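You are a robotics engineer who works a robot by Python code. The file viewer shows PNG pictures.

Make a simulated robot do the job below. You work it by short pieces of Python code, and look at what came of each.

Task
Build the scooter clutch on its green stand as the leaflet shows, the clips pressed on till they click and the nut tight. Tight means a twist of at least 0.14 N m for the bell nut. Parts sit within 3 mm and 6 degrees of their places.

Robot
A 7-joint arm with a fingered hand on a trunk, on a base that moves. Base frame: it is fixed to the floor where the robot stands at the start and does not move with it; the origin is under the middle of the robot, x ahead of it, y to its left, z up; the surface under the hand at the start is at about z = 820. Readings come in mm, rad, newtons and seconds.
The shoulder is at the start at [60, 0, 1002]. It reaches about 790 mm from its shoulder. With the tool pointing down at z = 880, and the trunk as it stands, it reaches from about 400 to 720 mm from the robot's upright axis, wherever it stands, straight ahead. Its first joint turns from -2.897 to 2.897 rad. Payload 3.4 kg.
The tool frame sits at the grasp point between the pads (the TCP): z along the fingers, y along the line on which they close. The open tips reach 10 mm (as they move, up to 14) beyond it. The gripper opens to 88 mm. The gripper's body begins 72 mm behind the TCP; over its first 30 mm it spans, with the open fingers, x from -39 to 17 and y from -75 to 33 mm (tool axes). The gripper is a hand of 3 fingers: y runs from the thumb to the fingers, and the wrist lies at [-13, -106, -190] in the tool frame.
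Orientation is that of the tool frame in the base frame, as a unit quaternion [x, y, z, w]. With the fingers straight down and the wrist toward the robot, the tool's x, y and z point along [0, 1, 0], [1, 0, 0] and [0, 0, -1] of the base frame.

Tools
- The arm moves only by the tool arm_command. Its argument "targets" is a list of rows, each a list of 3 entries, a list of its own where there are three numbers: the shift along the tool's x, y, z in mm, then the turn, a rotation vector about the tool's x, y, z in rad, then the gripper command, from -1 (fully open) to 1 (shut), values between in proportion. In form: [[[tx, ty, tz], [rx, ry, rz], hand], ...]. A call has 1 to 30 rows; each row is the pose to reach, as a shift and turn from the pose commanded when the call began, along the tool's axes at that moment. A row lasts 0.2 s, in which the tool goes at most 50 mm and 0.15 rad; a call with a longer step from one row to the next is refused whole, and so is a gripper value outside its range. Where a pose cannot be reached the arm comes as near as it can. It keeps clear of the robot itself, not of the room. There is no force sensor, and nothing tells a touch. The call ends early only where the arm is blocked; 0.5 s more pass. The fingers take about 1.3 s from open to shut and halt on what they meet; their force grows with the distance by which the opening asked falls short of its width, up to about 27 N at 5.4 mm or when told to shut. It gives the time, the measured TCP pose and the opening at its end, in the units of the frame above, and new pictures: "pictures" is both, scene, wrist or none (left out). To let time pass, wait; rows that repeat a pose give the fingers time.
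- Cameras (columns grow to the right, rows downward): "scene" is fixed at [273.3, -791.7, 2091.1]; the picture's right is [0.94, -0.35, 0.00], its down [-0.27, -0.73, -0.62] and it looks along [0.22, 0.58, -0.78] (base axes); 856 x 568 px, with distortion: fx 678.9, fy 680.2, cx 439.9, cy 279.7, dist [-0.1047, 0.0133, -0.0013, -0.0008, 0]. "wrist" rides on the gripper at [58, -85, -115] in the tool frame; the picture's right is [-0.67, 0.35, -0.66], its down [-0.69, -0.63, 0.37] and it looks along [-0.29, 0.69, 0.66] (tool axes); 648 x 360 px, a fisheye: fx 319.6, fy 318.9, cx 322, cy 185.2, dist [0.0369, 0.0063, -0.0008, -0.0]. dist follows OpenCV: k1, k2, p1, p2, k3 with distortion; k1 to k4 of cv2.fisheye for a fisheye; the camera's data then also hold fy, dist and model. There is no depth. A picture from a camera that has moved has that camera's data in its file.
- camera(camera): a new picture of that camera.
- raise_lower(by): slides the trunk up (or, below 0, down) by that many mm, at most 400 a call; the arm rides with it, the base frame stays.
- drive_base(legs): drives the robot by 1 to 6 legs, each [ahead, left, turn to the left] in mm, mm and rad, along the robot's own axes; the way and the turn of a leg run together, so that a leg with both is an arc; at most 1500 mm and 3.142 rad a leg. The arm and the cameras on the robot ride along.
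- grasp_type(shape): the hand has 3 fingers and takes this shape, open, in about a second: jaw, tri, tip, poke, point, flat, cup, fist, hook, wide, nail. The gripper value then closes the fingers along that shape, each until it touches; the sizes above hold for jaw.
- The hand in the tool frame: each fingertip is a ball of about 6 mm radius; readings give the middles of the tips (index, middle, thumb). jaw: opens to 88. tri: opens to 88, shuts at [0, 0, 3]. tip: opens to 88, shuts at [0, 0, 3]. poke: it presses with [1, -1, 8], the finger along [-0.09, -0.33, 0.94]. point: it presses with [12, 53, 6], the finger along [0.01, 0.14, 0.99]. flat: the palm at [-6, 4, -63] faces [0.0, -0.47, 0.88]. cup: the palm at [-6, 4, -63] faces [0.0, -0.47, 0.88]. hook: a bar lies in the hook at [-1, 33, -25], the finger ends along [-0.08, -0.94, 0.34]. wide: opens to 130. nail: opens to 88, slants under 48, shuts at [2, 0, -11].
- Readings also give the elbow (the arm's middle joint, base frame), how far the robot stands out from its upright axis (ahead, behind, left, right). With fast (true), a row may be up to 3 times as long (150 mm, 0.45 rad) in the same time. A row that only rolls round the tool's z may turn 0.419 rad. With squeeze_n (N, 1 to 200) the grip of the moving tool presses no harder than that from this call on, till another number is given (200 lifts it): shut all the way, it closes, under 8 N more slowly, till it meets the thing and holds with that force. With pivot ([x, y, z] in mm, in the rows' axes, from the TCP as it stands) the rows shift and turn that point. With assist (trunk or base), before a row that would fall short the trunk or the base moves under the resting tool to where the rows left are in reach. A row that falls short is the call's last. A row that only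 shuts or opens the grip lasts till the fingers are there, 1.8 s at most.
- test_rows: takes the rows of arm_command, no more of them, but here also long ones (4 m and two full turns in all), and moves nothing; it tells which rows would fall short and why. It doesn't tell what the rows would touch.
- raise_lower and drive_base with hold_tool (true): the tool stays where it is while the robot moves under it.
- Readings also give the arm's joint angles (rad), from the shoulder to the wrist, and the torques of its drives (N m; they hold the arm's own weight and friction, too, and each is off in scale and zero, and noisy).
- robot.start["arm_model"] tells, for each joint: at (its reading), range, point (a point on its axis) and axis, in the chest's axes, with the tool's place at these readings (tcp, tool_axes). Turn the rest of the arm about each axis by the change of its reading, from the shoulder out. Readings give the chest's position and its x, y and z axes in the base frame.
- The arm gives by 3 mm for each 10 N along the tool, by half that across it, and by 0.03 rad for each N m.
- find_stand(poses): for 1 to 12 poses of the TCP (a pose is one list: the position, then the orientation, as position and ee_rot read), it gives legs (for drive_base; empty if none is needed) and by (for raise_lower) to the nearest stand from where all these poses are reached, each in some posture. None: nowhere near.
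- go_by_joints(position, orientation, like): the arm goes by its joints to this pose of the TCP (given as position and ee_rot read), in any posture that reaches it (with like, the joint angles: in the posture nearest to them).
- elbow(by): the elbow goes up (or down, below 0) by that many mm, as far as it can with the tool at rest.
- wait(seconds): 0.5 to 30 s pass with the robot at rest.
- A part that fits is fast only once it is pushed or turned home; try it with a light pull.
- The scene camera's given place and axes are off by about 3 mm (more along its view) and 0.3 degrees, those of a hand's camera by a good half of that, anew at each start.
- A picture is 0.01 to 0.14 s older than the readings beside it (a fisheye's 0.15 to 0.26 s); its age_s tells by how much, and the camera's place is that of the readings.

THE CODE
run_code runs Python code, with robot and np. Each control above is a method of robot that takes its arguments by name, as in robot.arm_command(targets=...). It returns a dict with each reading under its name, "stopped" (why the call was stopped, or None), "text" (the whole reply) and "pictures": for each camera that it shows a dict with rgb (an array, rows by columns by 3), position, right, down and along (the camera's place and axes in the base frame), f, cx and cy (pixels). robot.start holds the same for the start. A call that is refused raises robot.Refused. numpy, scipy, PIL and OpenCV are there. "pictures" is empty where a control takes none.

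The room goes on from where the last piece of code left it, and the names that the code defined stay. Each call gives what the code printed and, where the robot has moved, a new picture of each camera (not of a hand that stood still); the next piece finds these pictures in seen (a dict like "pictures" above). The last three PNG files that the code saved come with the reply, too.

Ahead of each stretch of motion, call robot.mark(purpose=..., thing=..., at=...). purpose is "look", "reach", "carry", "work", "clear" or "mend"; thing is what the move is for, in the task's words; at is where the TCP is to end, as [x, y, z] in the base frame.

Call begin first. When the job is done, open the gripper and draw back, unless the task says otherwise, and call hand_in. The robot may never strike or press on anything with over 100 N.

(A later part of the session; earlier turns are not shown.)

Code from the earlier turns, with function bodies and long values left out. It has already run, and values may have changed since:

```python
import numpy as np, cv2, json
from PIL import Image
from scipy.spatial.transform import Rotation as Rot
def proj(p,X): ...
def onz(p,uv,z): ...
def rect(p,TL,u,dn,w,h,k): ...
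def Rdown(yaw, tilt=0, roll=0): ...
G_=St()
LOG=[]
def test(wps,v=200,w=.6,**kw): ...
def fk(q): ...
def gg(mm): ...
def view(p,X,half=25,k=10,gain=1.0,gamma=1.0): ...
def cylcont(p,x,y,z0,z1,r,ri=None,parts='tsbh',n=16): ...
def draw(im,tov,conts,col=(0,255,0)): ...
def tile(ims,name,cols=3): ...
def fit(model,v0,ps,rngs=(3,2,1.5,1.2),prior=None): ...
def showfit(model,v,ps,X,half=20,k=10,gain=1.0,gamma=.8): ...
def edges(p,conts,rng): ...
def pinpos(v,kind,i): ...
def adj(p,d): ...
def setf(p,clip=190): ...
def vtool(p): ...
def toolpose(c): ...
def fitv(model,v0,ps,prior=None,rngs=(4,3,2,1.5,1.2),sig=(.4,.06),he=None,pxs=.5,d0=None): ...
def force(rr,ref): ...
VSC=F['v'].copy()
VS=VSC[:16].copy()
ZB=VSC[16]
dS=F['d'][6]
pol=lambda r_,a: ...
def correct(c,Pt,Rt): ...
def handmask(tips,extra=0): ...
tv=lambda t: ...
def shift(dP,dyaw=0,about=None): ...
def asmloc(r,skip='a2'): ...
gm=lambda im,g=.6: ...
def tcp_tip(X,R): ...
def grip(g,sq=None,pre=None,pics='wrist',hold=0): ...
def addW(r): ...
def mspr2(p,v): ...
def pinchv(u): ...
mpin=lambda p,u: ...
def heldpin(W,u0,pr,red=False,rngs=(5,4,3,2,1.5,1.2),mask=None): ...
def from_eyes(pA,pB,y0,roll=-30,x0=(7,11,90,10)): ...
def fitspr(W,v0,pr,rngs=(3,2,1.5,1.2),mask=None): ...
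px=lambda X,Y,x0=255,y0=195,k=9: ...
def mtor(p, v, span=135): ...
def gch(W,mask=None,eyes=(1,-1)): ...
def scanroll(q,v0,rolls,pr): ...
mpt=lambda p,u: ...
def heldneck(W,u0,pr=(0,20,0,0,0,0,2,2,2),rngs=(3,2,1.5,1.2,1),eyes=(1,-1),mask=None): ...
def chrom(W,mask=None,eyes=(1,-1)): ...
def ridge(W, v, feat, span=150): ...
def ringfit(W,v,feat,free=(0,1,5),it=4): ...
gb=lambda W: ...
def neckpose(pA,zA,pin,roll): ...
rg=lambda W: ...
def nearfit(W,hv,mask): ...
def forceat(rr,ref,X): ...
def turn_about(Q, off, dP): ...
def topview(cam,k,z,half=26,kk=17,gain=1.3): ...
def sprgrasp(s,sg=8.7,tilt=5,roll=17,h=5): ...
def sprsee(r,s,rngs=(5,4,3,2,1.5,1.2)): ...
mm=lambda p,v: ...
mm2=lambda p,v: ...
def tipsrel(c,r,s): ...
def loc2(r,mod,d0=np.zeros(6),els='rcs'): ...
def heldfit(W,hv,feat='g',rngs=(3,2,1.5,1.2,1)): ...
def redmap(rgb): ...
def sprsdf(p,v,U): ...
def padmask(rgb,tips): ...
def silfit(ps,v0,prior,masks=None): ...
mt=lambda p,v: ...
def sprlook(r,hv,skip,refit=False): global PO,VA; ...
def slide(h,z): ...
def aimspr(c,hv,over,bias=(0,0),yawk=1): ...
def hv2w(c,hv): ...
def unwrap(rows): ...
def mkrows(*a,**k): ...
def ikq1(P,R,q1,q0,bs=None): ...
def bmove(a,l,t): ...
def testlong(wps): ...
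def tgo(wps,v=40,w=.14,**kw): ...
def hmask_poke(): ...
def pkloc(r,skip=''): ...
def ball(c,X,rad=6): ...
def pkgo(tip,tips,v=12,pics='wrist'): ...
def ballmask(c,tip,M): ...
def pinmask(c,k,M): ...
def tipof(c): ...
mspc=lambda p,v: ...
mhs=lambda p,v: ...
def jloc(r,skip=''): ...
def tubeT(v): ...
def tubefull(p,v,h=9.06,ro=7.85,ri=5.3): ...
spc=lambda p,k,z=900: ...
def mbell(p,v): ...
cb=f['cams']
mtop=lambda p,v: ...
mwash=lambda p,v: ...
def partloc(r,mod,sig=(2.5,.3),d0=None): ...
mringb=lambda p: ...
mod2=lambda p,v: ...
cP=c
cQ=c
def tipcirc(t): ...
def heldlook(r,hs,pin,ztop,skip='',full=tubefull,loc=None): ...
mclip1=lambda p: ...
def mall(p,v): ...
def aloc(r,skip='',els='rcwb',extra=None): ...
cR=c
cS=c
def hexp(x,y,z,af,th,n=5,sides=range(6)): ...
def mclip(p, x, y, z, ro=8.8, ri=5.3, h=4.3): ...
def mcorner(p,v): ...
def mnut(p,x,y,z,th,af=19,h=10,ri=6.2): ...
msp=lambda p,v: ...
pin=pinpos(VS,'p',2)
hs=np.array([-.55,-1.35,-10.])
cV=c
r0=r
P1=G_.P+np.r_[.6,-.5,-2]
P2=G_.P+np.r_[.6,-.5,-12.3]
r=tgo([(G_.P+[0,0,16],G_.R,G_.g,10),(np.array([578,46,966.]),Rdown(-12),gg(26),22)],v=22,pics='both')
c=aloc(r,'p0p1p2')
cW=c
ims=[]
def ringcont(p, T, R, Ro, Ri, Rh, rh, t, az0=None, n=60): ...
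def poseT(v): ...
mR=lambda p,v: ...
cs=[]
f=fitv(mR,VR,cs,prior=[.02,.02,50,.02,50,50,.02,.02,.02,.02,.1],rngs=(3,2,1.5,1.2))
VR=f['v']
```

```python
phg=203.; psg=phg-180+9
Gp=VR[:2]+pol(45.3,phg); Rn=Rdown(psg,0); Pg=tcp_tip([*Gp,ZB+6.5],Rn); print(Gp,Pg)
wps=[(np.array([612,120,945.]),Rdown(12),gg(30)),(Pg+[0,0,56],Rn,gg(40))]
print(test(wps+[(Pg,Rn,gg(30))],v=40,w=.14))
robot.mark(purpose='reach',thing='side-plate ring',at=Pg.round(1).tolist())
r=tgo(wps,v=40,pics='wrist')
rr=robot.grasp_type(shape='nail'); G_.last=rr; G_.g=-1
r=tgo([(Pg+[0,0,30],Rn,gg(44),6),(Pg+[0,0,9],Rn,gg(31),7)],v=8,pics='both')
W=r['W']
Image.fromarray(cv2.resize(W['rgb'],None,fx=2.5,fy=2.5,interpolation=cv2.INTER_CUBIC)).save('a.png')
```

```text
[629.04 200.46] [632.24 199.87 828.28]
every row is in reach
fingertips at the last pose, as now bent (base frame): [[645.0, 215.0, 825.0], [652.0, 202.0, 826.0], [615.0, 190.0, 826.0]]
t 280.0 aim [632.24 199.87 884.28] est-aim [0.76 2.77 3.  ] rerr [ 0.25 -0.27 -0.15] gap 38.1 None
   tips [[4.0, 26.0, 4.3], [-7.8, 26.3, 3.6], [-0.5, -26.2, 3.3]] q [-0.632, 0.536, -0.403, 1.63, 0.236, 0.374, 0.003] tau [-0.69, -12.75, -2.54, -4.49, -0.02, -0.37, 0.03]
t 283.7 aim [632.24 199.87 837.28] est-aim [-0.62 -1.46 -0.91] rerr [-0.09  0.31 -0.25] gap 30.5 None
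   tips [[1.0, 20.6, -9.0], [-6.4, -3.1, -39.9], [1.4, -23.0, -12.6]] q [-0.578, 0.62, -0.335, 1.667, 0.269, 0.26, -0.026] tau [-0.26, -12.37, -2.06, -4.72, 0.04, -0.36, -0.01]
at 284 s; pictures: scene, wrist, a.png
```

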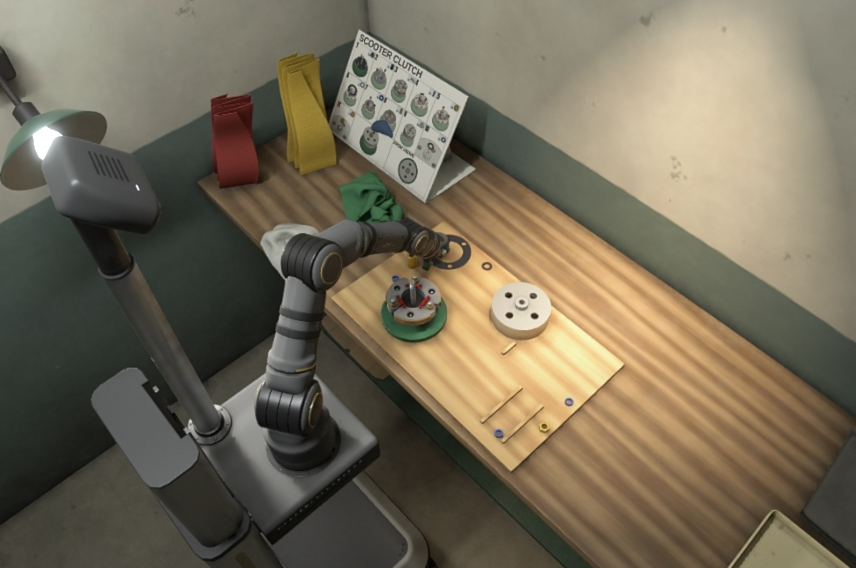

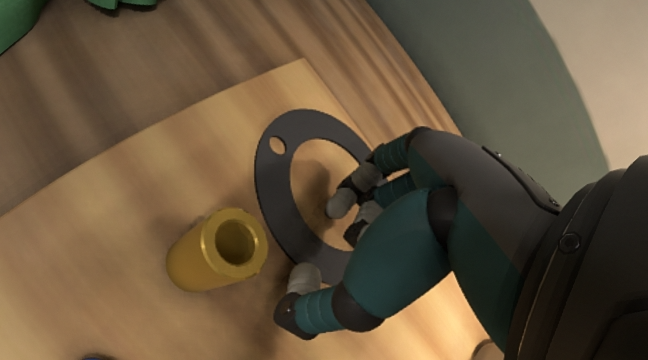

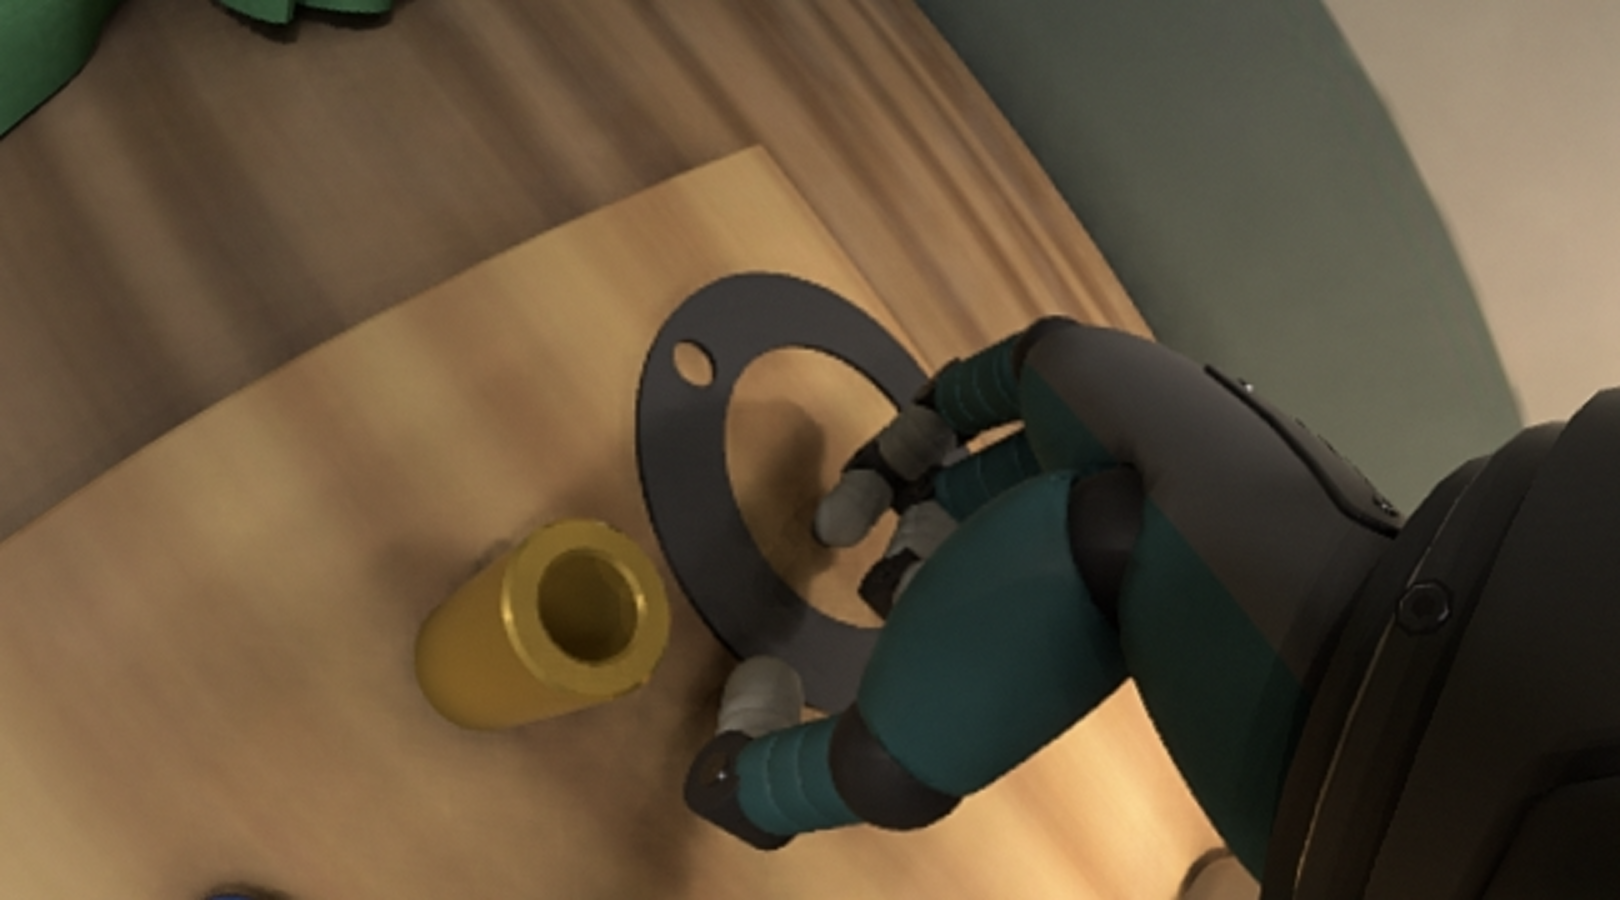

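```python
NM=np.zeros((360,648),np.uint8)
cv2.fillPoly(NM,[(np.array([[805,520],[900,390],[1020,320],[1620,320],[1620,900],[1260,900],[1130,690],[960,810],[770,860],[675,800],[712,680],[760,645],[812,670],[850,690],[870,630],[850,590],[820,555]])/2.5).round().astype(np.int32)],1)
def ringloc(r,M=NM):
    W=r['W']; W['mask']=M; setf(W,255)
    f=fitv(mR,VR,[W],prior=[50]*11,sig=(3,.25),rngs=(7,5,4,3,2,1.5,1.2)); c=f['cams'][0]; Pe,Re=toolpose(c); print('loc',f['d'][0],f['med'],Pe,'tips',(Pe+np.array(r['fingertips'])@Re.T)[[0,2]]); return c
c=ringloc(r); cX=c; print(toolpose(c)[0]-Pg)
msl=lambda p,v: cylcont(p,v[0],v[1],ZB,ZB+v[2],v[3],v[4],parts='tsbh')
cs2=[dict(c,mask=NM),dict(cs[0]),dict(cs[2]),dict(cs[3])]
VSL,e=fit(msl,[574,206.7,42,10,6.1],cs2,rngs=(5,4,3,2,1.5,1.2)); print(VSL,e)
tile(showfit(mR,VR,[c],VR[:3],64,7,1.6,.7)+showfit(msl,VSL,cs2[:2],(*VSL[:2],ZB+22),30,8,1.5,.7),'b.png')
print([(l['finger_gap'],l['fingertips'][0],l['fingertips'][2]) for l in LOG if l.get('shape')=='nail' and l['finger_gap']>16][-14:])
```

```text
loc [-0.27 -0.3   0.32 -0.    0.03  0.01] [0.1] [631.3  198.13 836.64] tips [[648.35 209.82 845.52]
 [611.07 187.25 849.38]]
[-0.95 -1.74  8.36]
[574.38 208.49  39.08  10.45   6.45] 0.21759059895558902
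[(32.6, [0.8, 21.7, -11.1], [1.1, -23.5, -10.9]), (31.7, [1.3, 22.1, -9.3], [1.1, -23.5, -10.9]), (31.6, [1.3, 22.1, -9.3], [1.1, -23.5, -10.9]), (28.6, [0.7, 19.3, -10.2], [0.0, -22.0, -11.0]), (19.3, [2.4, 15.8, -10.3], [2.1, -16.2, -11.9]), (17.1, [2.2, 14.3, -9.7], [1.6, -15.0, -12.0]), (17.1, [2.2, 14.3, -9.7], [1.6, -15.0, -12.0]), (17.7, [2.2, 14.3, -9.7], [1.6, -15.0, -12.0]), (17.6, [2.0, 15.7, -9.9], [1.2, -14.6, -11.3]), (18.2, [2.0, 15.7, -9.9], [1.8, -15.6, -12.2]), (17.6, [1.5, 13.5, -10.1], [2.4, -15.4, -12.5]), (17.7, [1.5, 13.5, -10.1], [2.4, -15.4, -12.5]), (17.7, [1.5, 13.5, -10.1], [2.4, -15.4, -12.5]), (30.5, [1.0, 20.6, -9.0], [1.4, -23.0, -12.6])]
at 284 s; pictures: none, as the robot has not moved
```

```python
Pt=np.r_[Gp,0]-Rn@np.array([1.6,-1.2,0]); Pt[2]=ZB-5.6
Pc,Rc=correct(c,Pt,Rn); r0=r
r=tgo([(Pc+[0,0,3.5],Rc,G_.g,3),(Pc,Rc,G_.g,2)],v=3,pics='wrist')
c=ringloc(r); print(toolpose(c)[0]-Pt,force(r,r0))
im,tov,_=view(c,(*Gp,ZB),40,11,1.8,.7); tile([im],'b.png')
```

```text
t 285.3 aim [631.61 200.89 827.96] est-aim [-0.3  -0.94  0.32] rerr [-0.08 -0.04 -0.08] gap 30.5 None
   tips [[1.0, 20.6, -9.0], [-6.4, -3.1, -39.9], [1.4, -23.0, -12.6]] q [-0.567, 0.635, -0.318, 1.674, 0.272, 0.22, -0.038] tau [0.02, -12.42, -1.75, -4.09, 0.08, -0.39, -0.06]
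loc [ 0.36 -0.3   0.57  0.01 -0.03 -0.02] [0.11] [631.73 199.65 828.91] tips [[648.6  211.45 837.98]
 [611.43 188.63 841.41]]
[ 0.82 -0.09  1.22] [-0.43 -0.17  1.04]
at 285 s; pictures: scene, wrist, b.png
```

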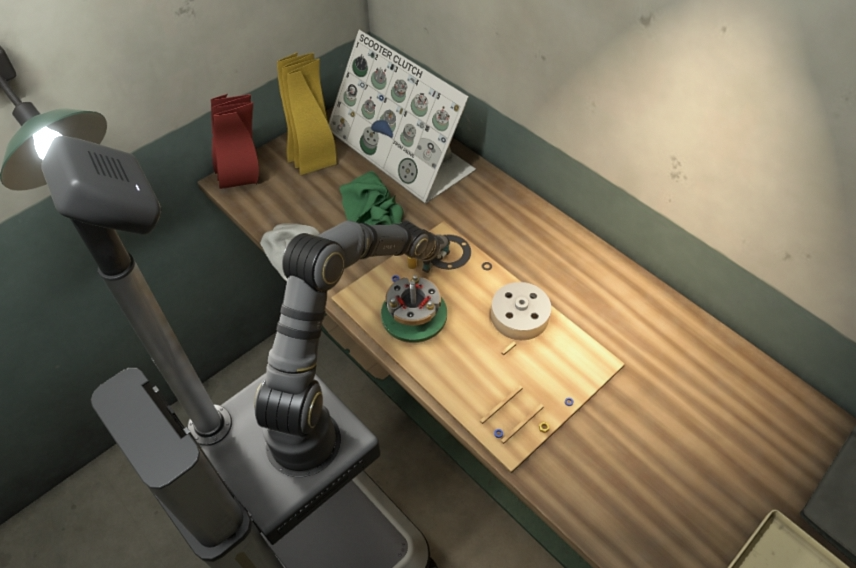

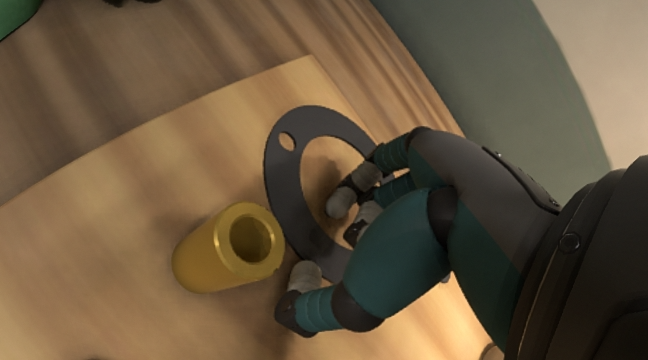

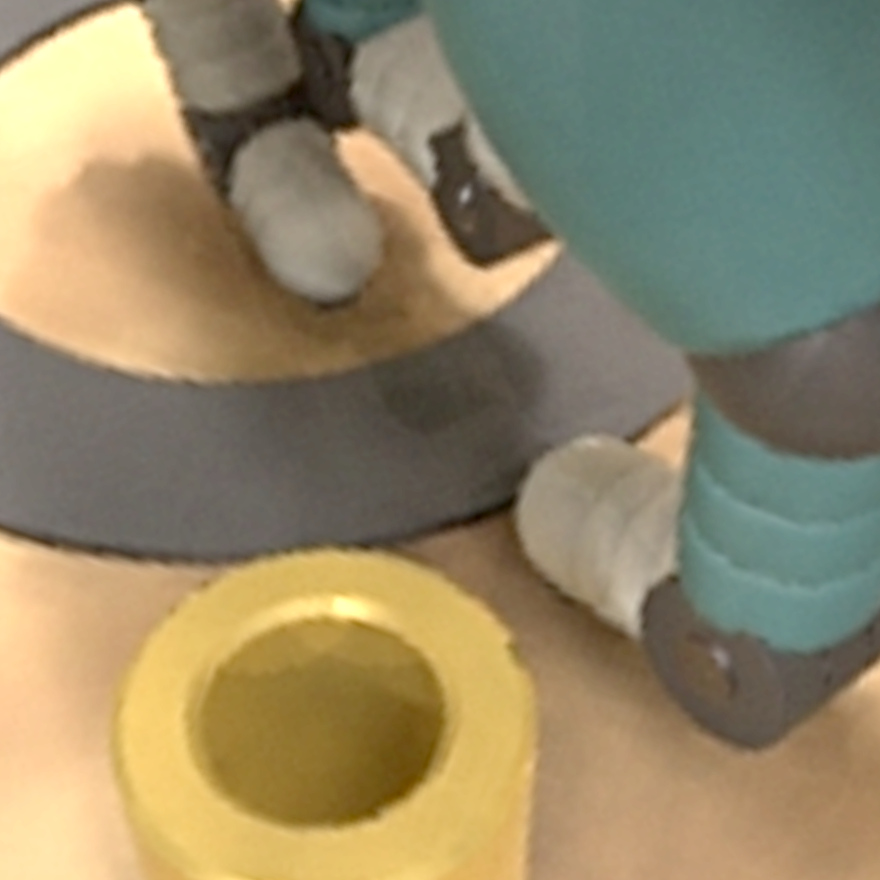

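```python
r=grip(1,sq=6,pre=[-.4,0,-2.2],hold=1,pics='wrist')
def heldring(r,h0,M,free=[.02]*6):
    q=vtool(r['W']); q['mask']=M
    v,e=fit(mR,np.r_[h0[:6],VR[6:]],[q],rngs=(6,4,3,2,1.5,1.2),prior=list(free)+[50]*5); return q,v,e
def ring_in_tool(c,v):
    Pe,Re=toolpose(c); M=Re@Rdown(0).T; T,R=poseT(v); Rl=M.T@R; yaw=np.degrees(np.arctan2(Rl[1,0],Rl[0,0])); rv=np.degrees(Rot.from_matrix(Rl@Rot.from_euler('z',-yaw,degrees=True).as_matrix()).as_rotvec())
    return np.r_[M.T@(np.array(v[:3])-Pe),yaw,rv[:2]]
h0=ring_in_tool(c,VR); print(h0)
NM2=NM|handmask(r['fingertips'],4)
q,hr,e=heldring(r,h0,NM2); print(hr[:6],e,force(r,r0))
im,tov,_=view(q,(15,5,5),55,8,1.8,.7); im0=im.copy(); tile([im0,draw(im,tov,mR(q,hr))],'b.png')
```

```text
t 287.0 gap 15.3 tips [[2.1, 12.1, -10.9], [-6.8, -2.8, -43.5], [1.3, -15.3, -12.0]] None
[ 42.9   -5.05   4.19 -19.3    0.19   0.23]
[ 42.94  -3.13   6.41 -17.32   0.03   0.23] 0.0 [ 0.62 -0.02  2.61]
at 287 s; pictures: scene, wrist, b.png
```

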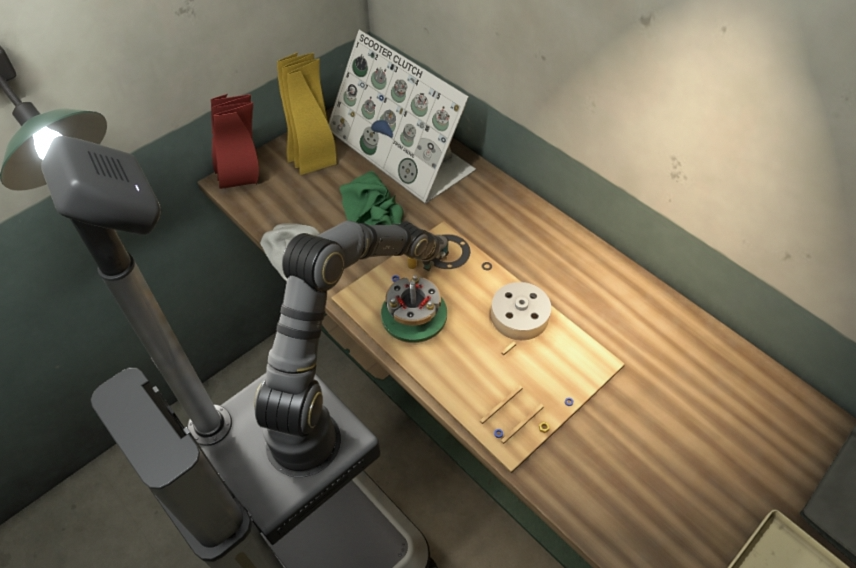

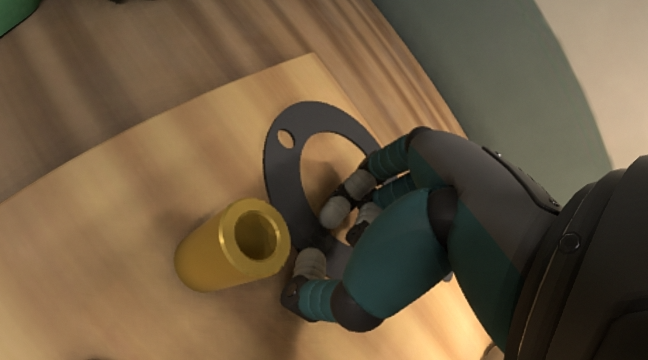

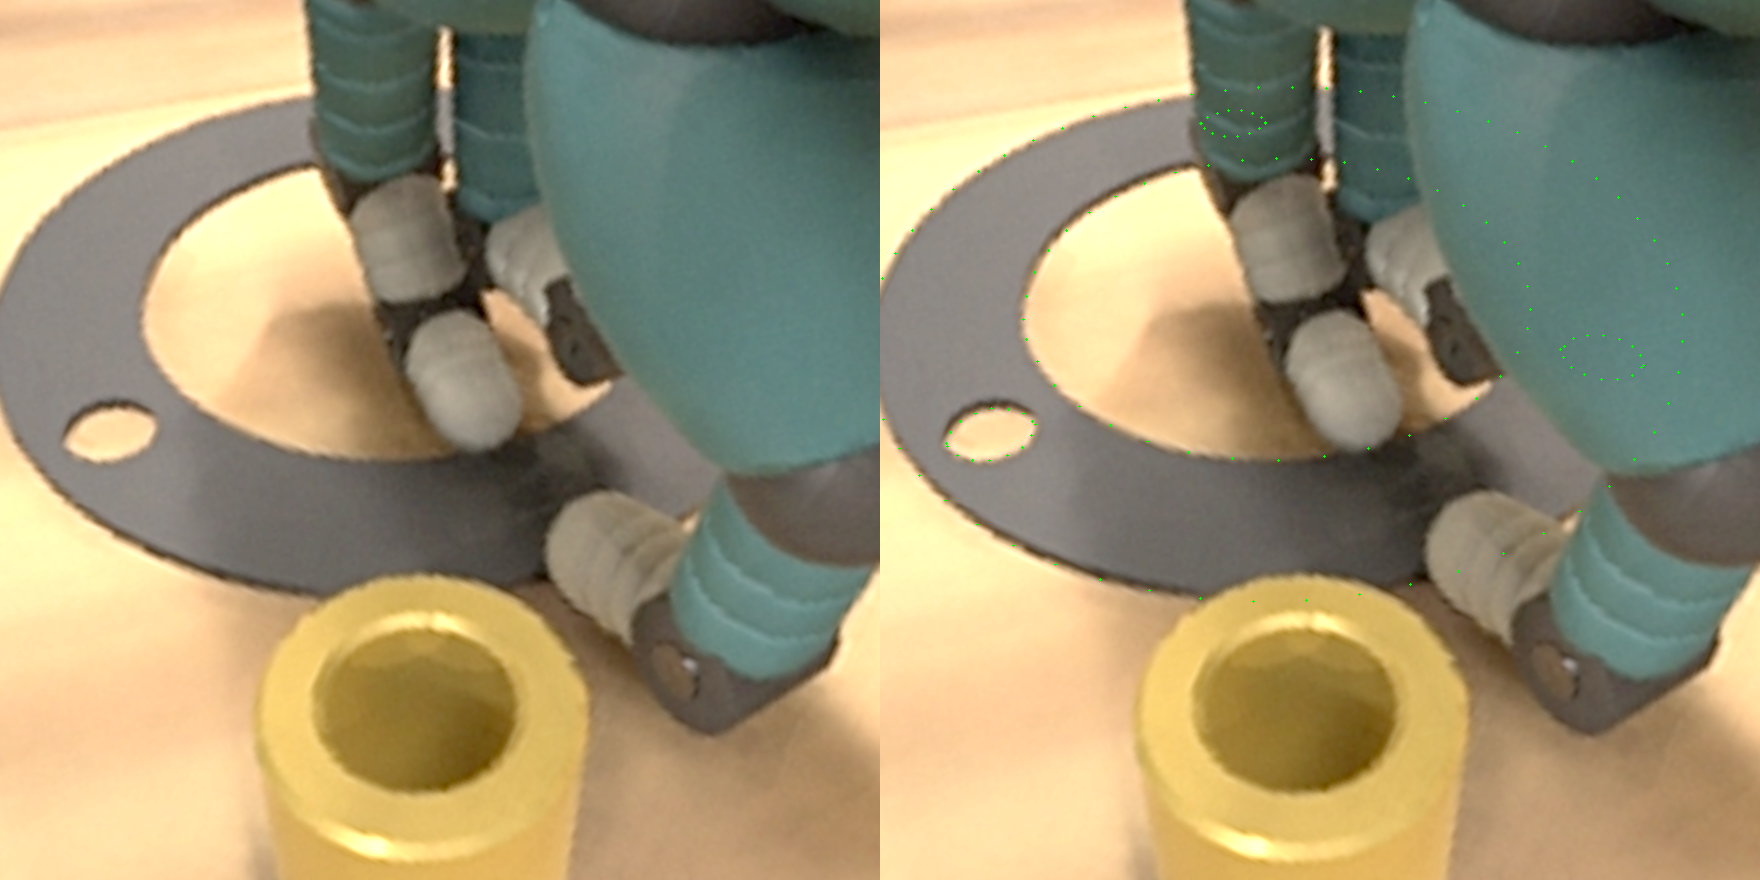

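```python
robot.mark(purpose='carry',thing='side-plate ring',at=[496,99,906])
r=tgo([(G_.P+[0,0,18],G_.R,1)],v=6,pics='wrist')
q,hr,e=heldring(r,hr,NM2); print(hr[:6],e,force(r,r0))
im,tov,_=view(q,(15,5,5),55,8,1.8,.7); im0=im.copy(); tile([im0,draw(im,tov,mR(q,hr))],'b.png')
```

```text
t 288.3 aim [631.09 200.52 843.89] est-aim [-0.79 -0.76 -1.85] rerr [-0.15  0.03 -0.05] gap 13.4 None
   tips [[2.9, 12.3, -10.2], [-7.5, -2.6, -49.0], [2.0, -14.5, -11.9]] q [-0.586, 0.606, -0.34, 1.67, 0.26, 0.258, -0.026] tau [-0.52, -13.46, -2.48, -4.81, 0.04, -0.41, 0.03]
[ 27.81   0.09  21.94 -25.14  -6.73   6.39] 0.0 [ 0.79  0.62 -2.03]
at 288 s; pictures: scene, wrist, b.png
```

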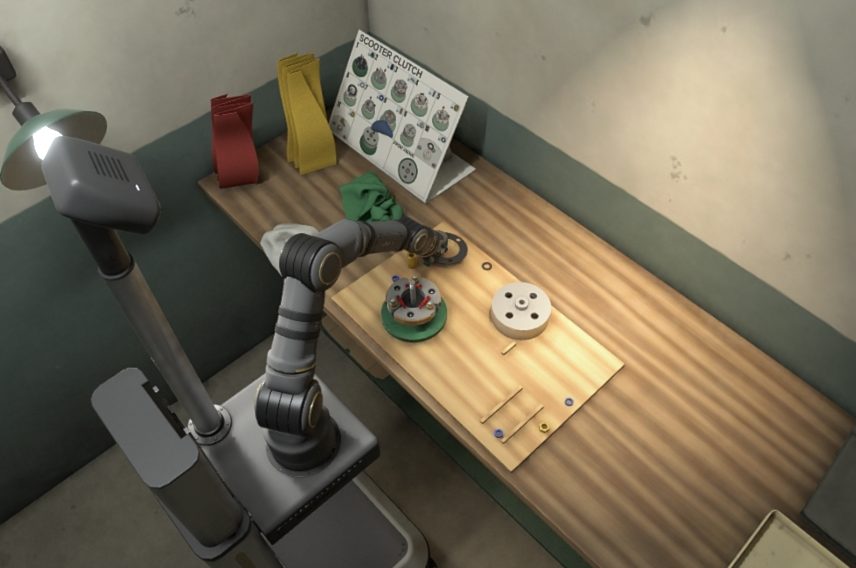

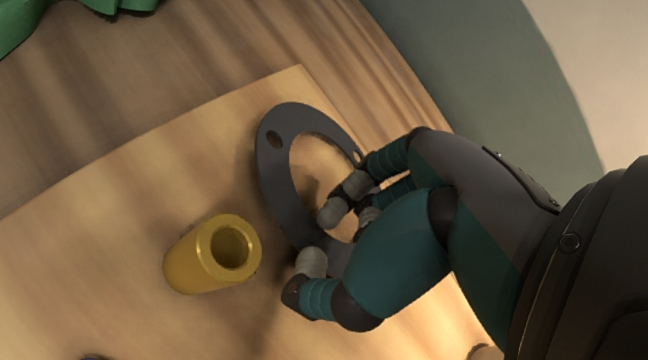

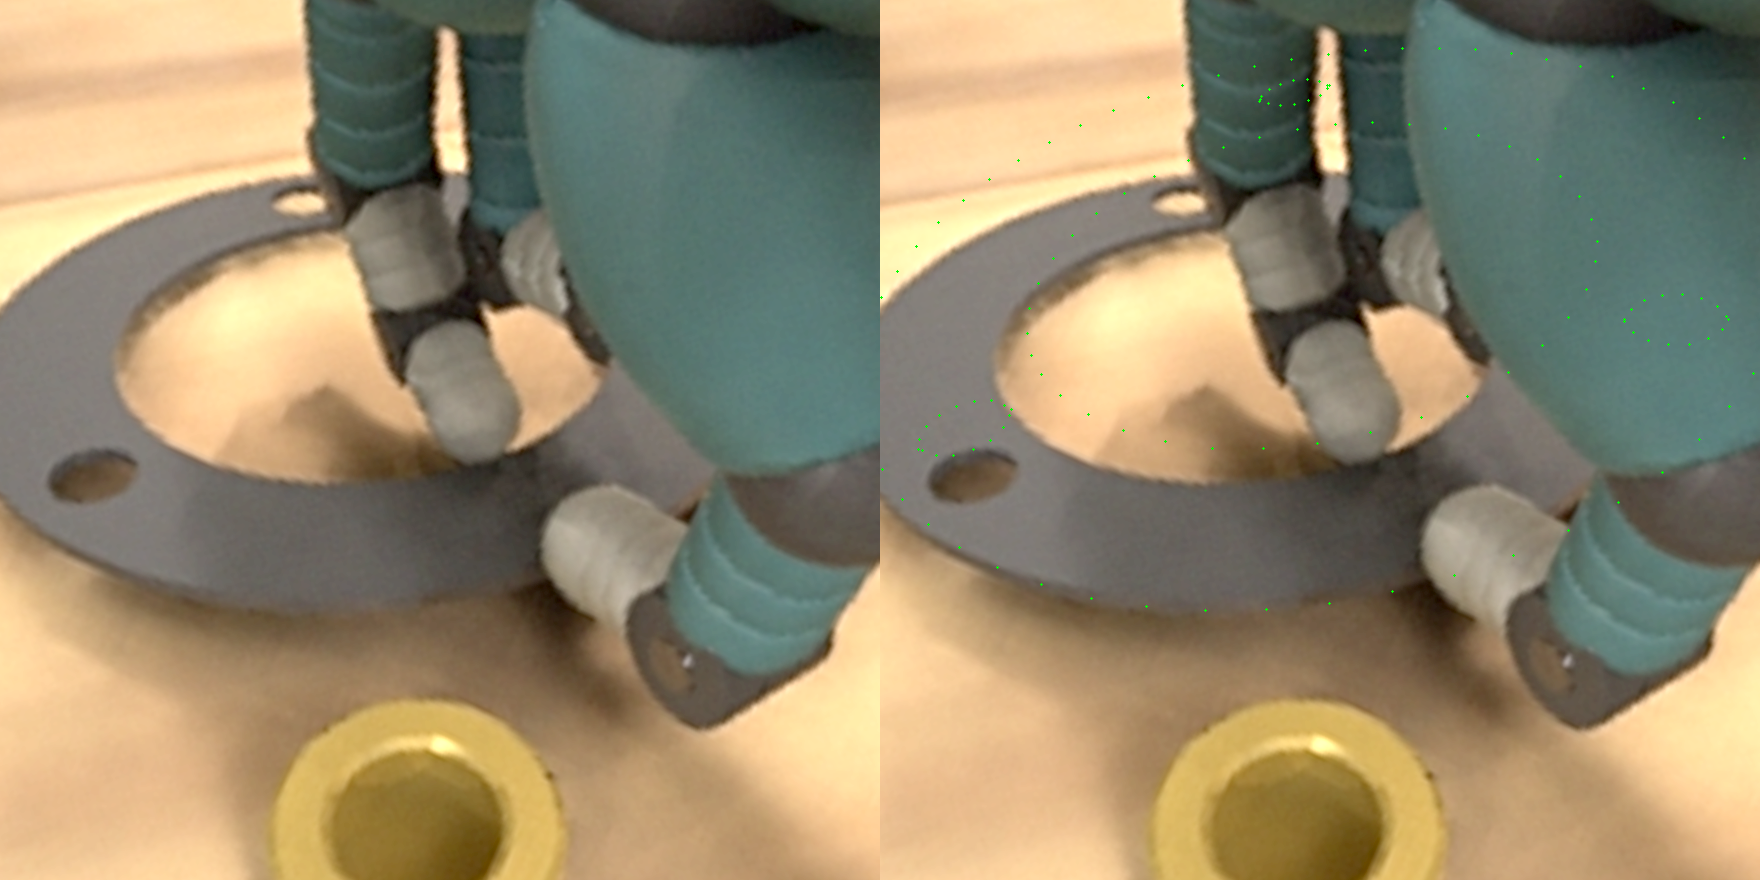

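```python
q,hr,e=heldring(r,np.array([42.5,-2,-1,-17,0,8.5]),NM2); print(hr[:6],e)
T,R=poseT(hr); print(T([[55.4,0,0],[-55.4,0,0]]@Rot.from_euler('z',-hr[3],degrees=True).as_matrix().T), 'board at',ZB-r['position'][2])
im,tov,_=view(q,(15,5,5),58,8,1.8,.7); im2,tov2,_=view(q,(0,1,8),24,19,2,.7); tile([draw(im,tov,mR(q,hr)),im2],'b.png')
```

```text
[ 43.11   1.9   -0.61 -13.     2.5    7.63] 0.007189579284998961
[[ 98.02   2.06  -7.97]
 [-11.8    1.73   6.74]] board at -8.81618942166449
at 288 s; pictures: b.png
```

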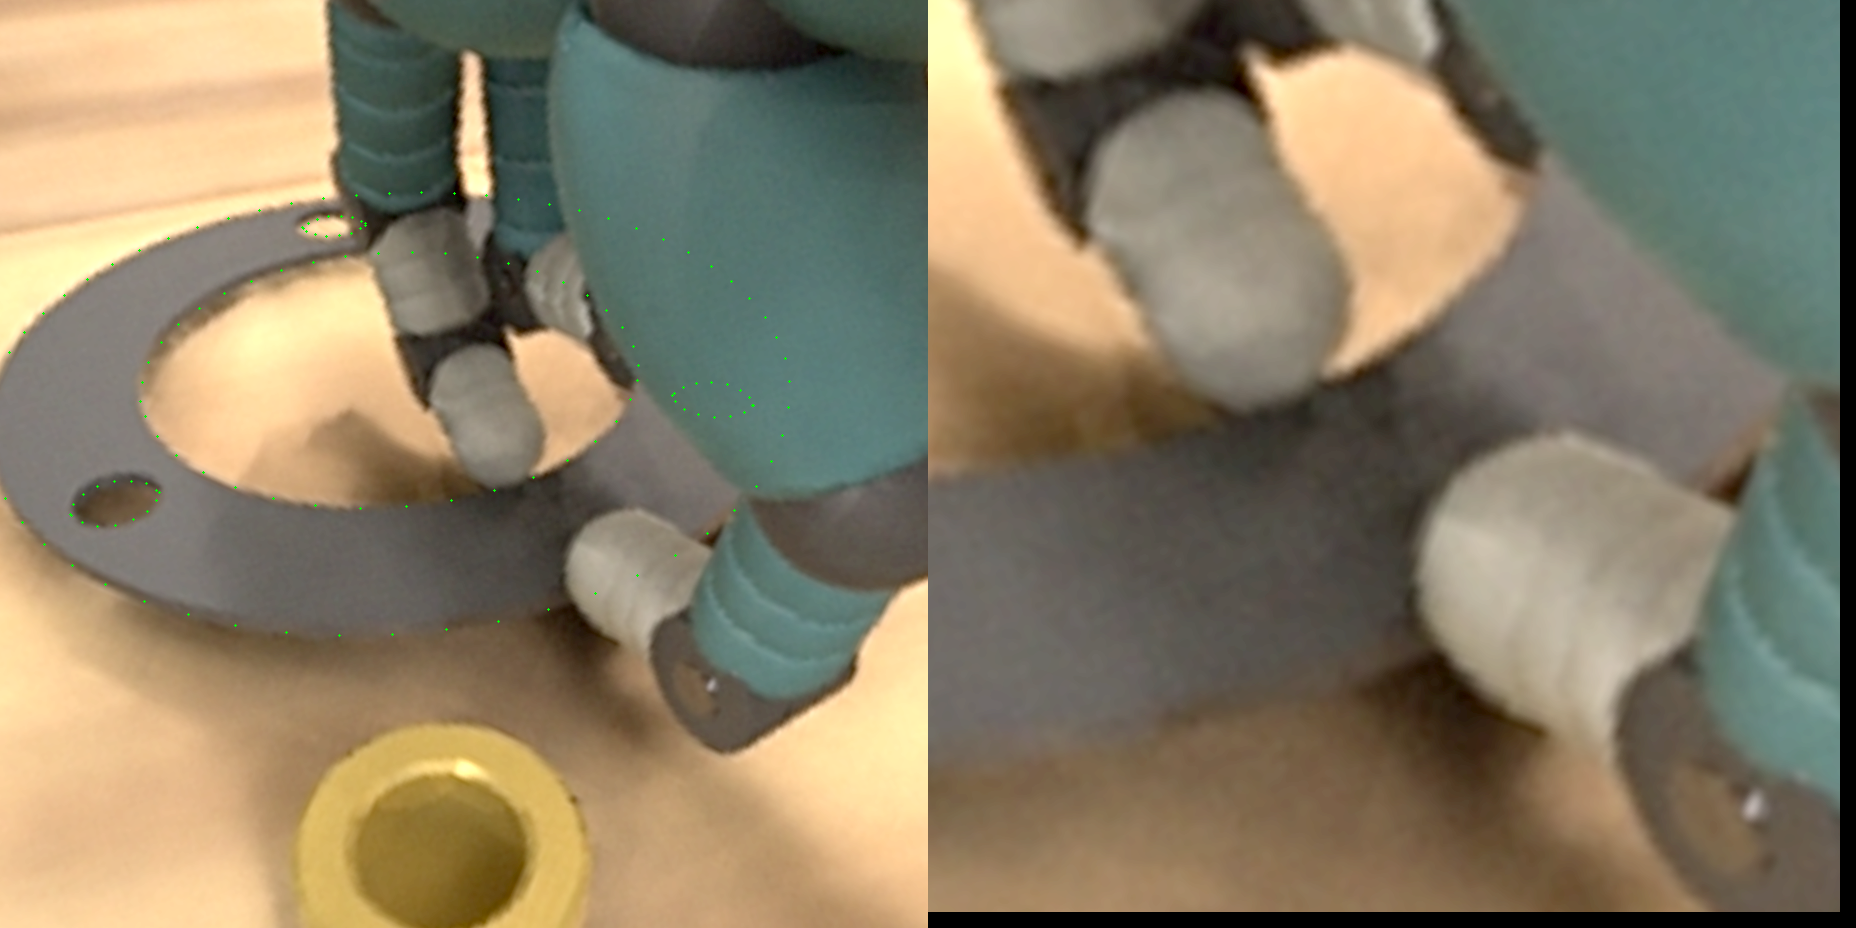

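```python
r=tgo([(G_.P+[0,0,2],G_.R,1,1),(G_.P+[0,0,10],G_.R,1,4)],v=4,pics='wrist',squeeze_n=14)
def lookring(r,hr,M=None):
    best=None
    for dp in(-5,0,5):
        h=hr[:6].copy(); h[5]+=dp; h[2]-=45*np.radians(dp)
        q,v,e=heldring(r,h,NM2 if M is None else M); E,N,Wt=edges(q,mR(q,v),1.5); res=((proj(q,np.vstack(mR(q,v)))-E)*N).sum(1); sc=(Wt*(abs(res)<.5)).sum()
        if best is None or sc>best[0]: best=(sc,v)
    v=best[1]; T,R=poseT(v); print('ring',v[:6],best[0],'far/near',T([[55.4,0,0],[-55.4,0,0]]@Rot.from_euler('z',-v[3],degrees=True).as_matrix().T).round(1).tolist())
    return q,v
q,hr=lookring(r,hr); print('board at',ZB-r['position'][2])
im,tov,_=view(q,(15,5,5),58,8,1.8,.7); im2,tov2,_=view(q,(0,1,8),24,19,2,.7); tile([draw(im,tov,mR(q,hr)),im2],'b.png')
```

```text
t 290.3 aim [630.77 200.21 853.15] est-aim [ 1.03 -1.81  0.98] rerr [ 0.01 -0.04 -0.03] gap 0.1 None
   tips [[4.3, 2.7, -11.3], [-7.4, -3.4, -46.4], [2.4, -4.8, -12.2]] q [-0.592, 0.585, -0.351, 1.667, 0.253, 0.283, -0.024] tau [-0.34, -12.5, -2.18, -4.56, 0.04, -0.37, 0.01]
ring [ 42.06   2.22  -4.1  -10.22   0.7   13.68] 15.0 far/near [[95.9, 2.3, -17.2], [-11.8, 2.1, 9.0]]
board at -21.416189421664512
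at 290 s; pictures: scene, wrist, b.png
```

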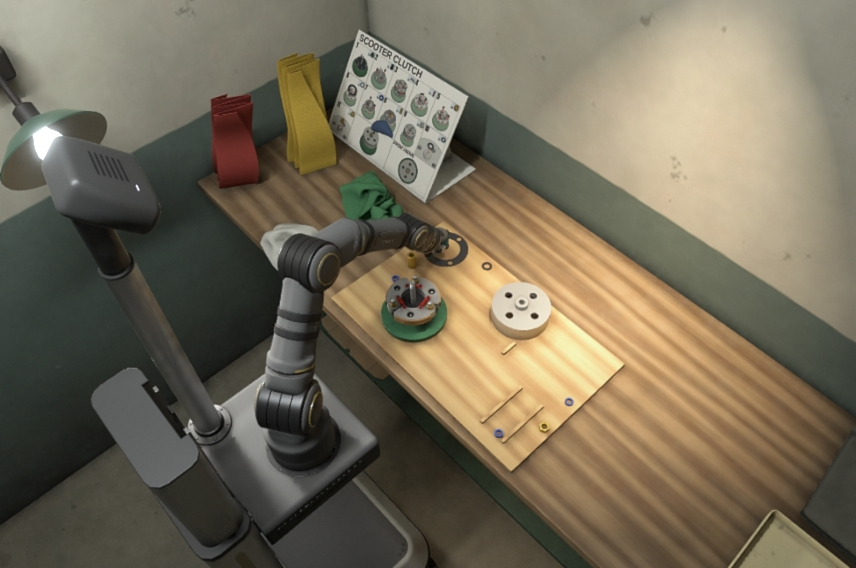

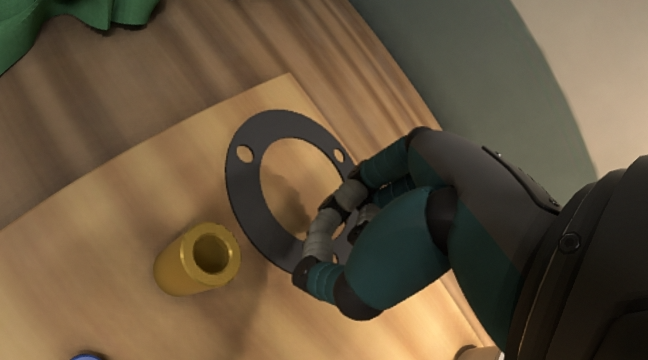

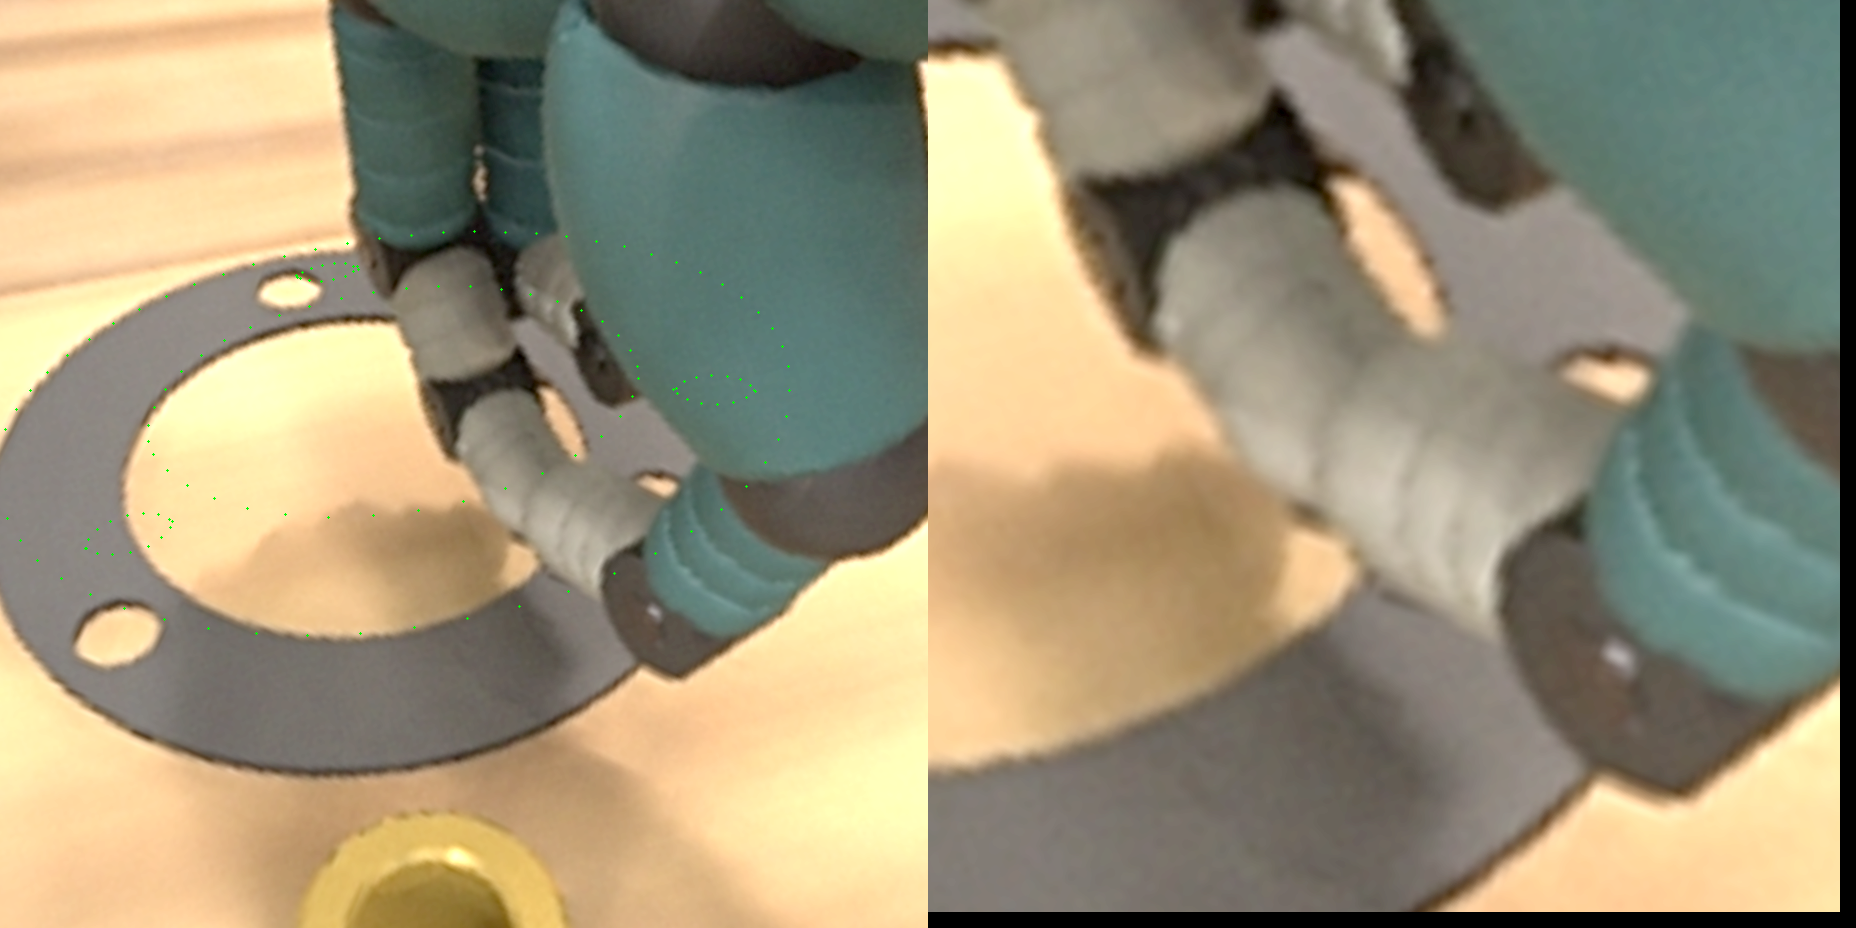

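```python
W=r['W']; M=NM|handmask(r['fingertips'],5); W['mask']=M; setf(W,255)
f=fitv(msl,VSL,[W],prior=[50]*5,sig=(1.5,.15),rngs=(5,4,3,2,1.5,1.2)); c=f['cams'][0]; print(f['d'],f['med'])
print([onz(c,u,ZB+1).round(1) for u in[(246,154),(339,156),(291,73)]])
Sx=adj(robot.camera(camera='scene')['pictures']['scene'],dS); setf(Sx,255)
ims=[]; TL=np.array([580,340,ZB])
for cam in (c,Sx,cs[3]):
    im=rect(cam,TL,np.array([1.,0,0]),np.array([0,-1.,0]),200,200,3.2); im=(np.clip(im/255.*1.3,0,1)**.8*255).astype(np.uint8)
    for x in range(600,790,50): cv2.line(im,(int((x-580)*3.2),0),(int((x-580)*3.2),640),(0,255,0),1)
    for y in range(300,140,-50): cv2.line(im,(0,int((340-y)*3.2)),(640,int((340-y)*3.2)),(0,255,0),1)
    ims.append(im)
tile(ims,'b.png')
```

```text
[[ 0.62  0.13 -0.61  0.04 -0.02  0.  ]] [0.25]
[array([[632.3, 256. , 834.3]]), array([[710. , 246. , 834.3]]), array([[697.2, 316.7, 834.3]])]
at 290 s; pictures: b.png
```

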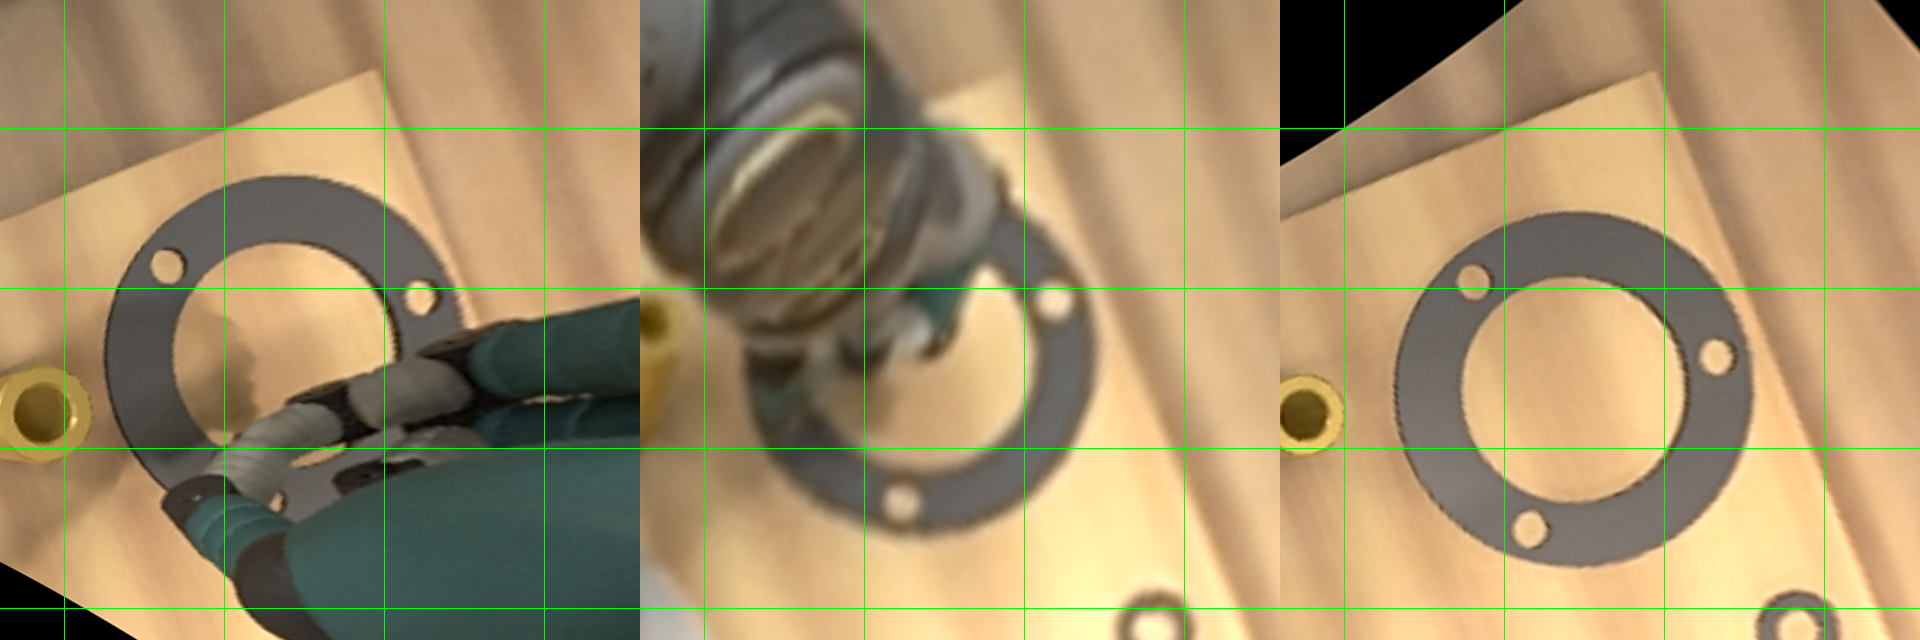

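```python
c['mask']=M
VR2,e=fit(mR,np.r_[668.5,229,ZB,22.6,0,0,VR[6:]],[c],rngs=(5,4,3,2,1.5,1.2),prior=[0,0,50,0,50,50]+[50]*5); print(VR2,e)
CN=np.array([697.2,317.8]); ub=pol(1,22.3); vb=pol(1,112.3)
for ps,uu,vv_ in((-22.7,-28,-28),(-14,-34,-25),(-10,-37,-23),(0,-44,-15)):
    C=CN+uu*ub+vv_*vb; print(ps,C,testlong([(np.r_[VR2[:2],ZB+30],Rdown(ps)),(np.r_[VR2[:2],ZB-3],Rdown(ps)),(np.r_[C,ZB-3],Rdown(ps)),(np.r_[C,ZB-12],Rdown(ps)),(np.r_[C,ZB+40],Rdown(ps))]))
ims=[]; TL=np.array([460,460,ZB-6])
for cam in (cb[8],cW):
    im=rect(cam,TL,np.array([1.,0,0]),np.array([0,-1.,0]),300,300,3); im=(np.clip(im/255.*1.3,0,1)**.8*255).astype(np.uint8)
    for x in range(500,790,50): cv2.line(im,(int((x-460)*3),0),(int((x-460)*3),900),(0,255,0),1)
    for y in range(450,140,-50): cv2.line(im,(0,int((460-y)*3)),(900,int((460-y)*3)),(0,255,0),1)
    ims.append(im)
ims[1]=rect([l for l in LOG if 'S' in l and abs(l['clock']-263.6)<.2][0]['S'],TL,np.array([1.,0,0]),np.array([0,-1.,0]),300,300,3)
tile(ims,'b.png')
```

```text
[667.87 229.06 833.28  22.92   0.    -0.    55.44  35.15  45.58   5.45   1.46] 0.05002905850581632
-22.7 [681.92 281.27] would fall short: row 3, 4, 5 (row 3: the arm is stretched; short by 11.0 mm and 0.0 rad; no clear posture reaches the last pose from here; it does with the base 100.0 mm ahead and 0.0 to the left; it does with the tool turned by [0.489, -0.209, 0.0] rad about the base axes; with assist the robot looks for a place from which the rows are in reach)
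-14 [675.23 281.77] every row is in reach
-10 [671.69 282.48] every row is in reach
0 [662.18 287.23] every row is in reach
at 290 s; pictures: scene, wrist, b.png
```

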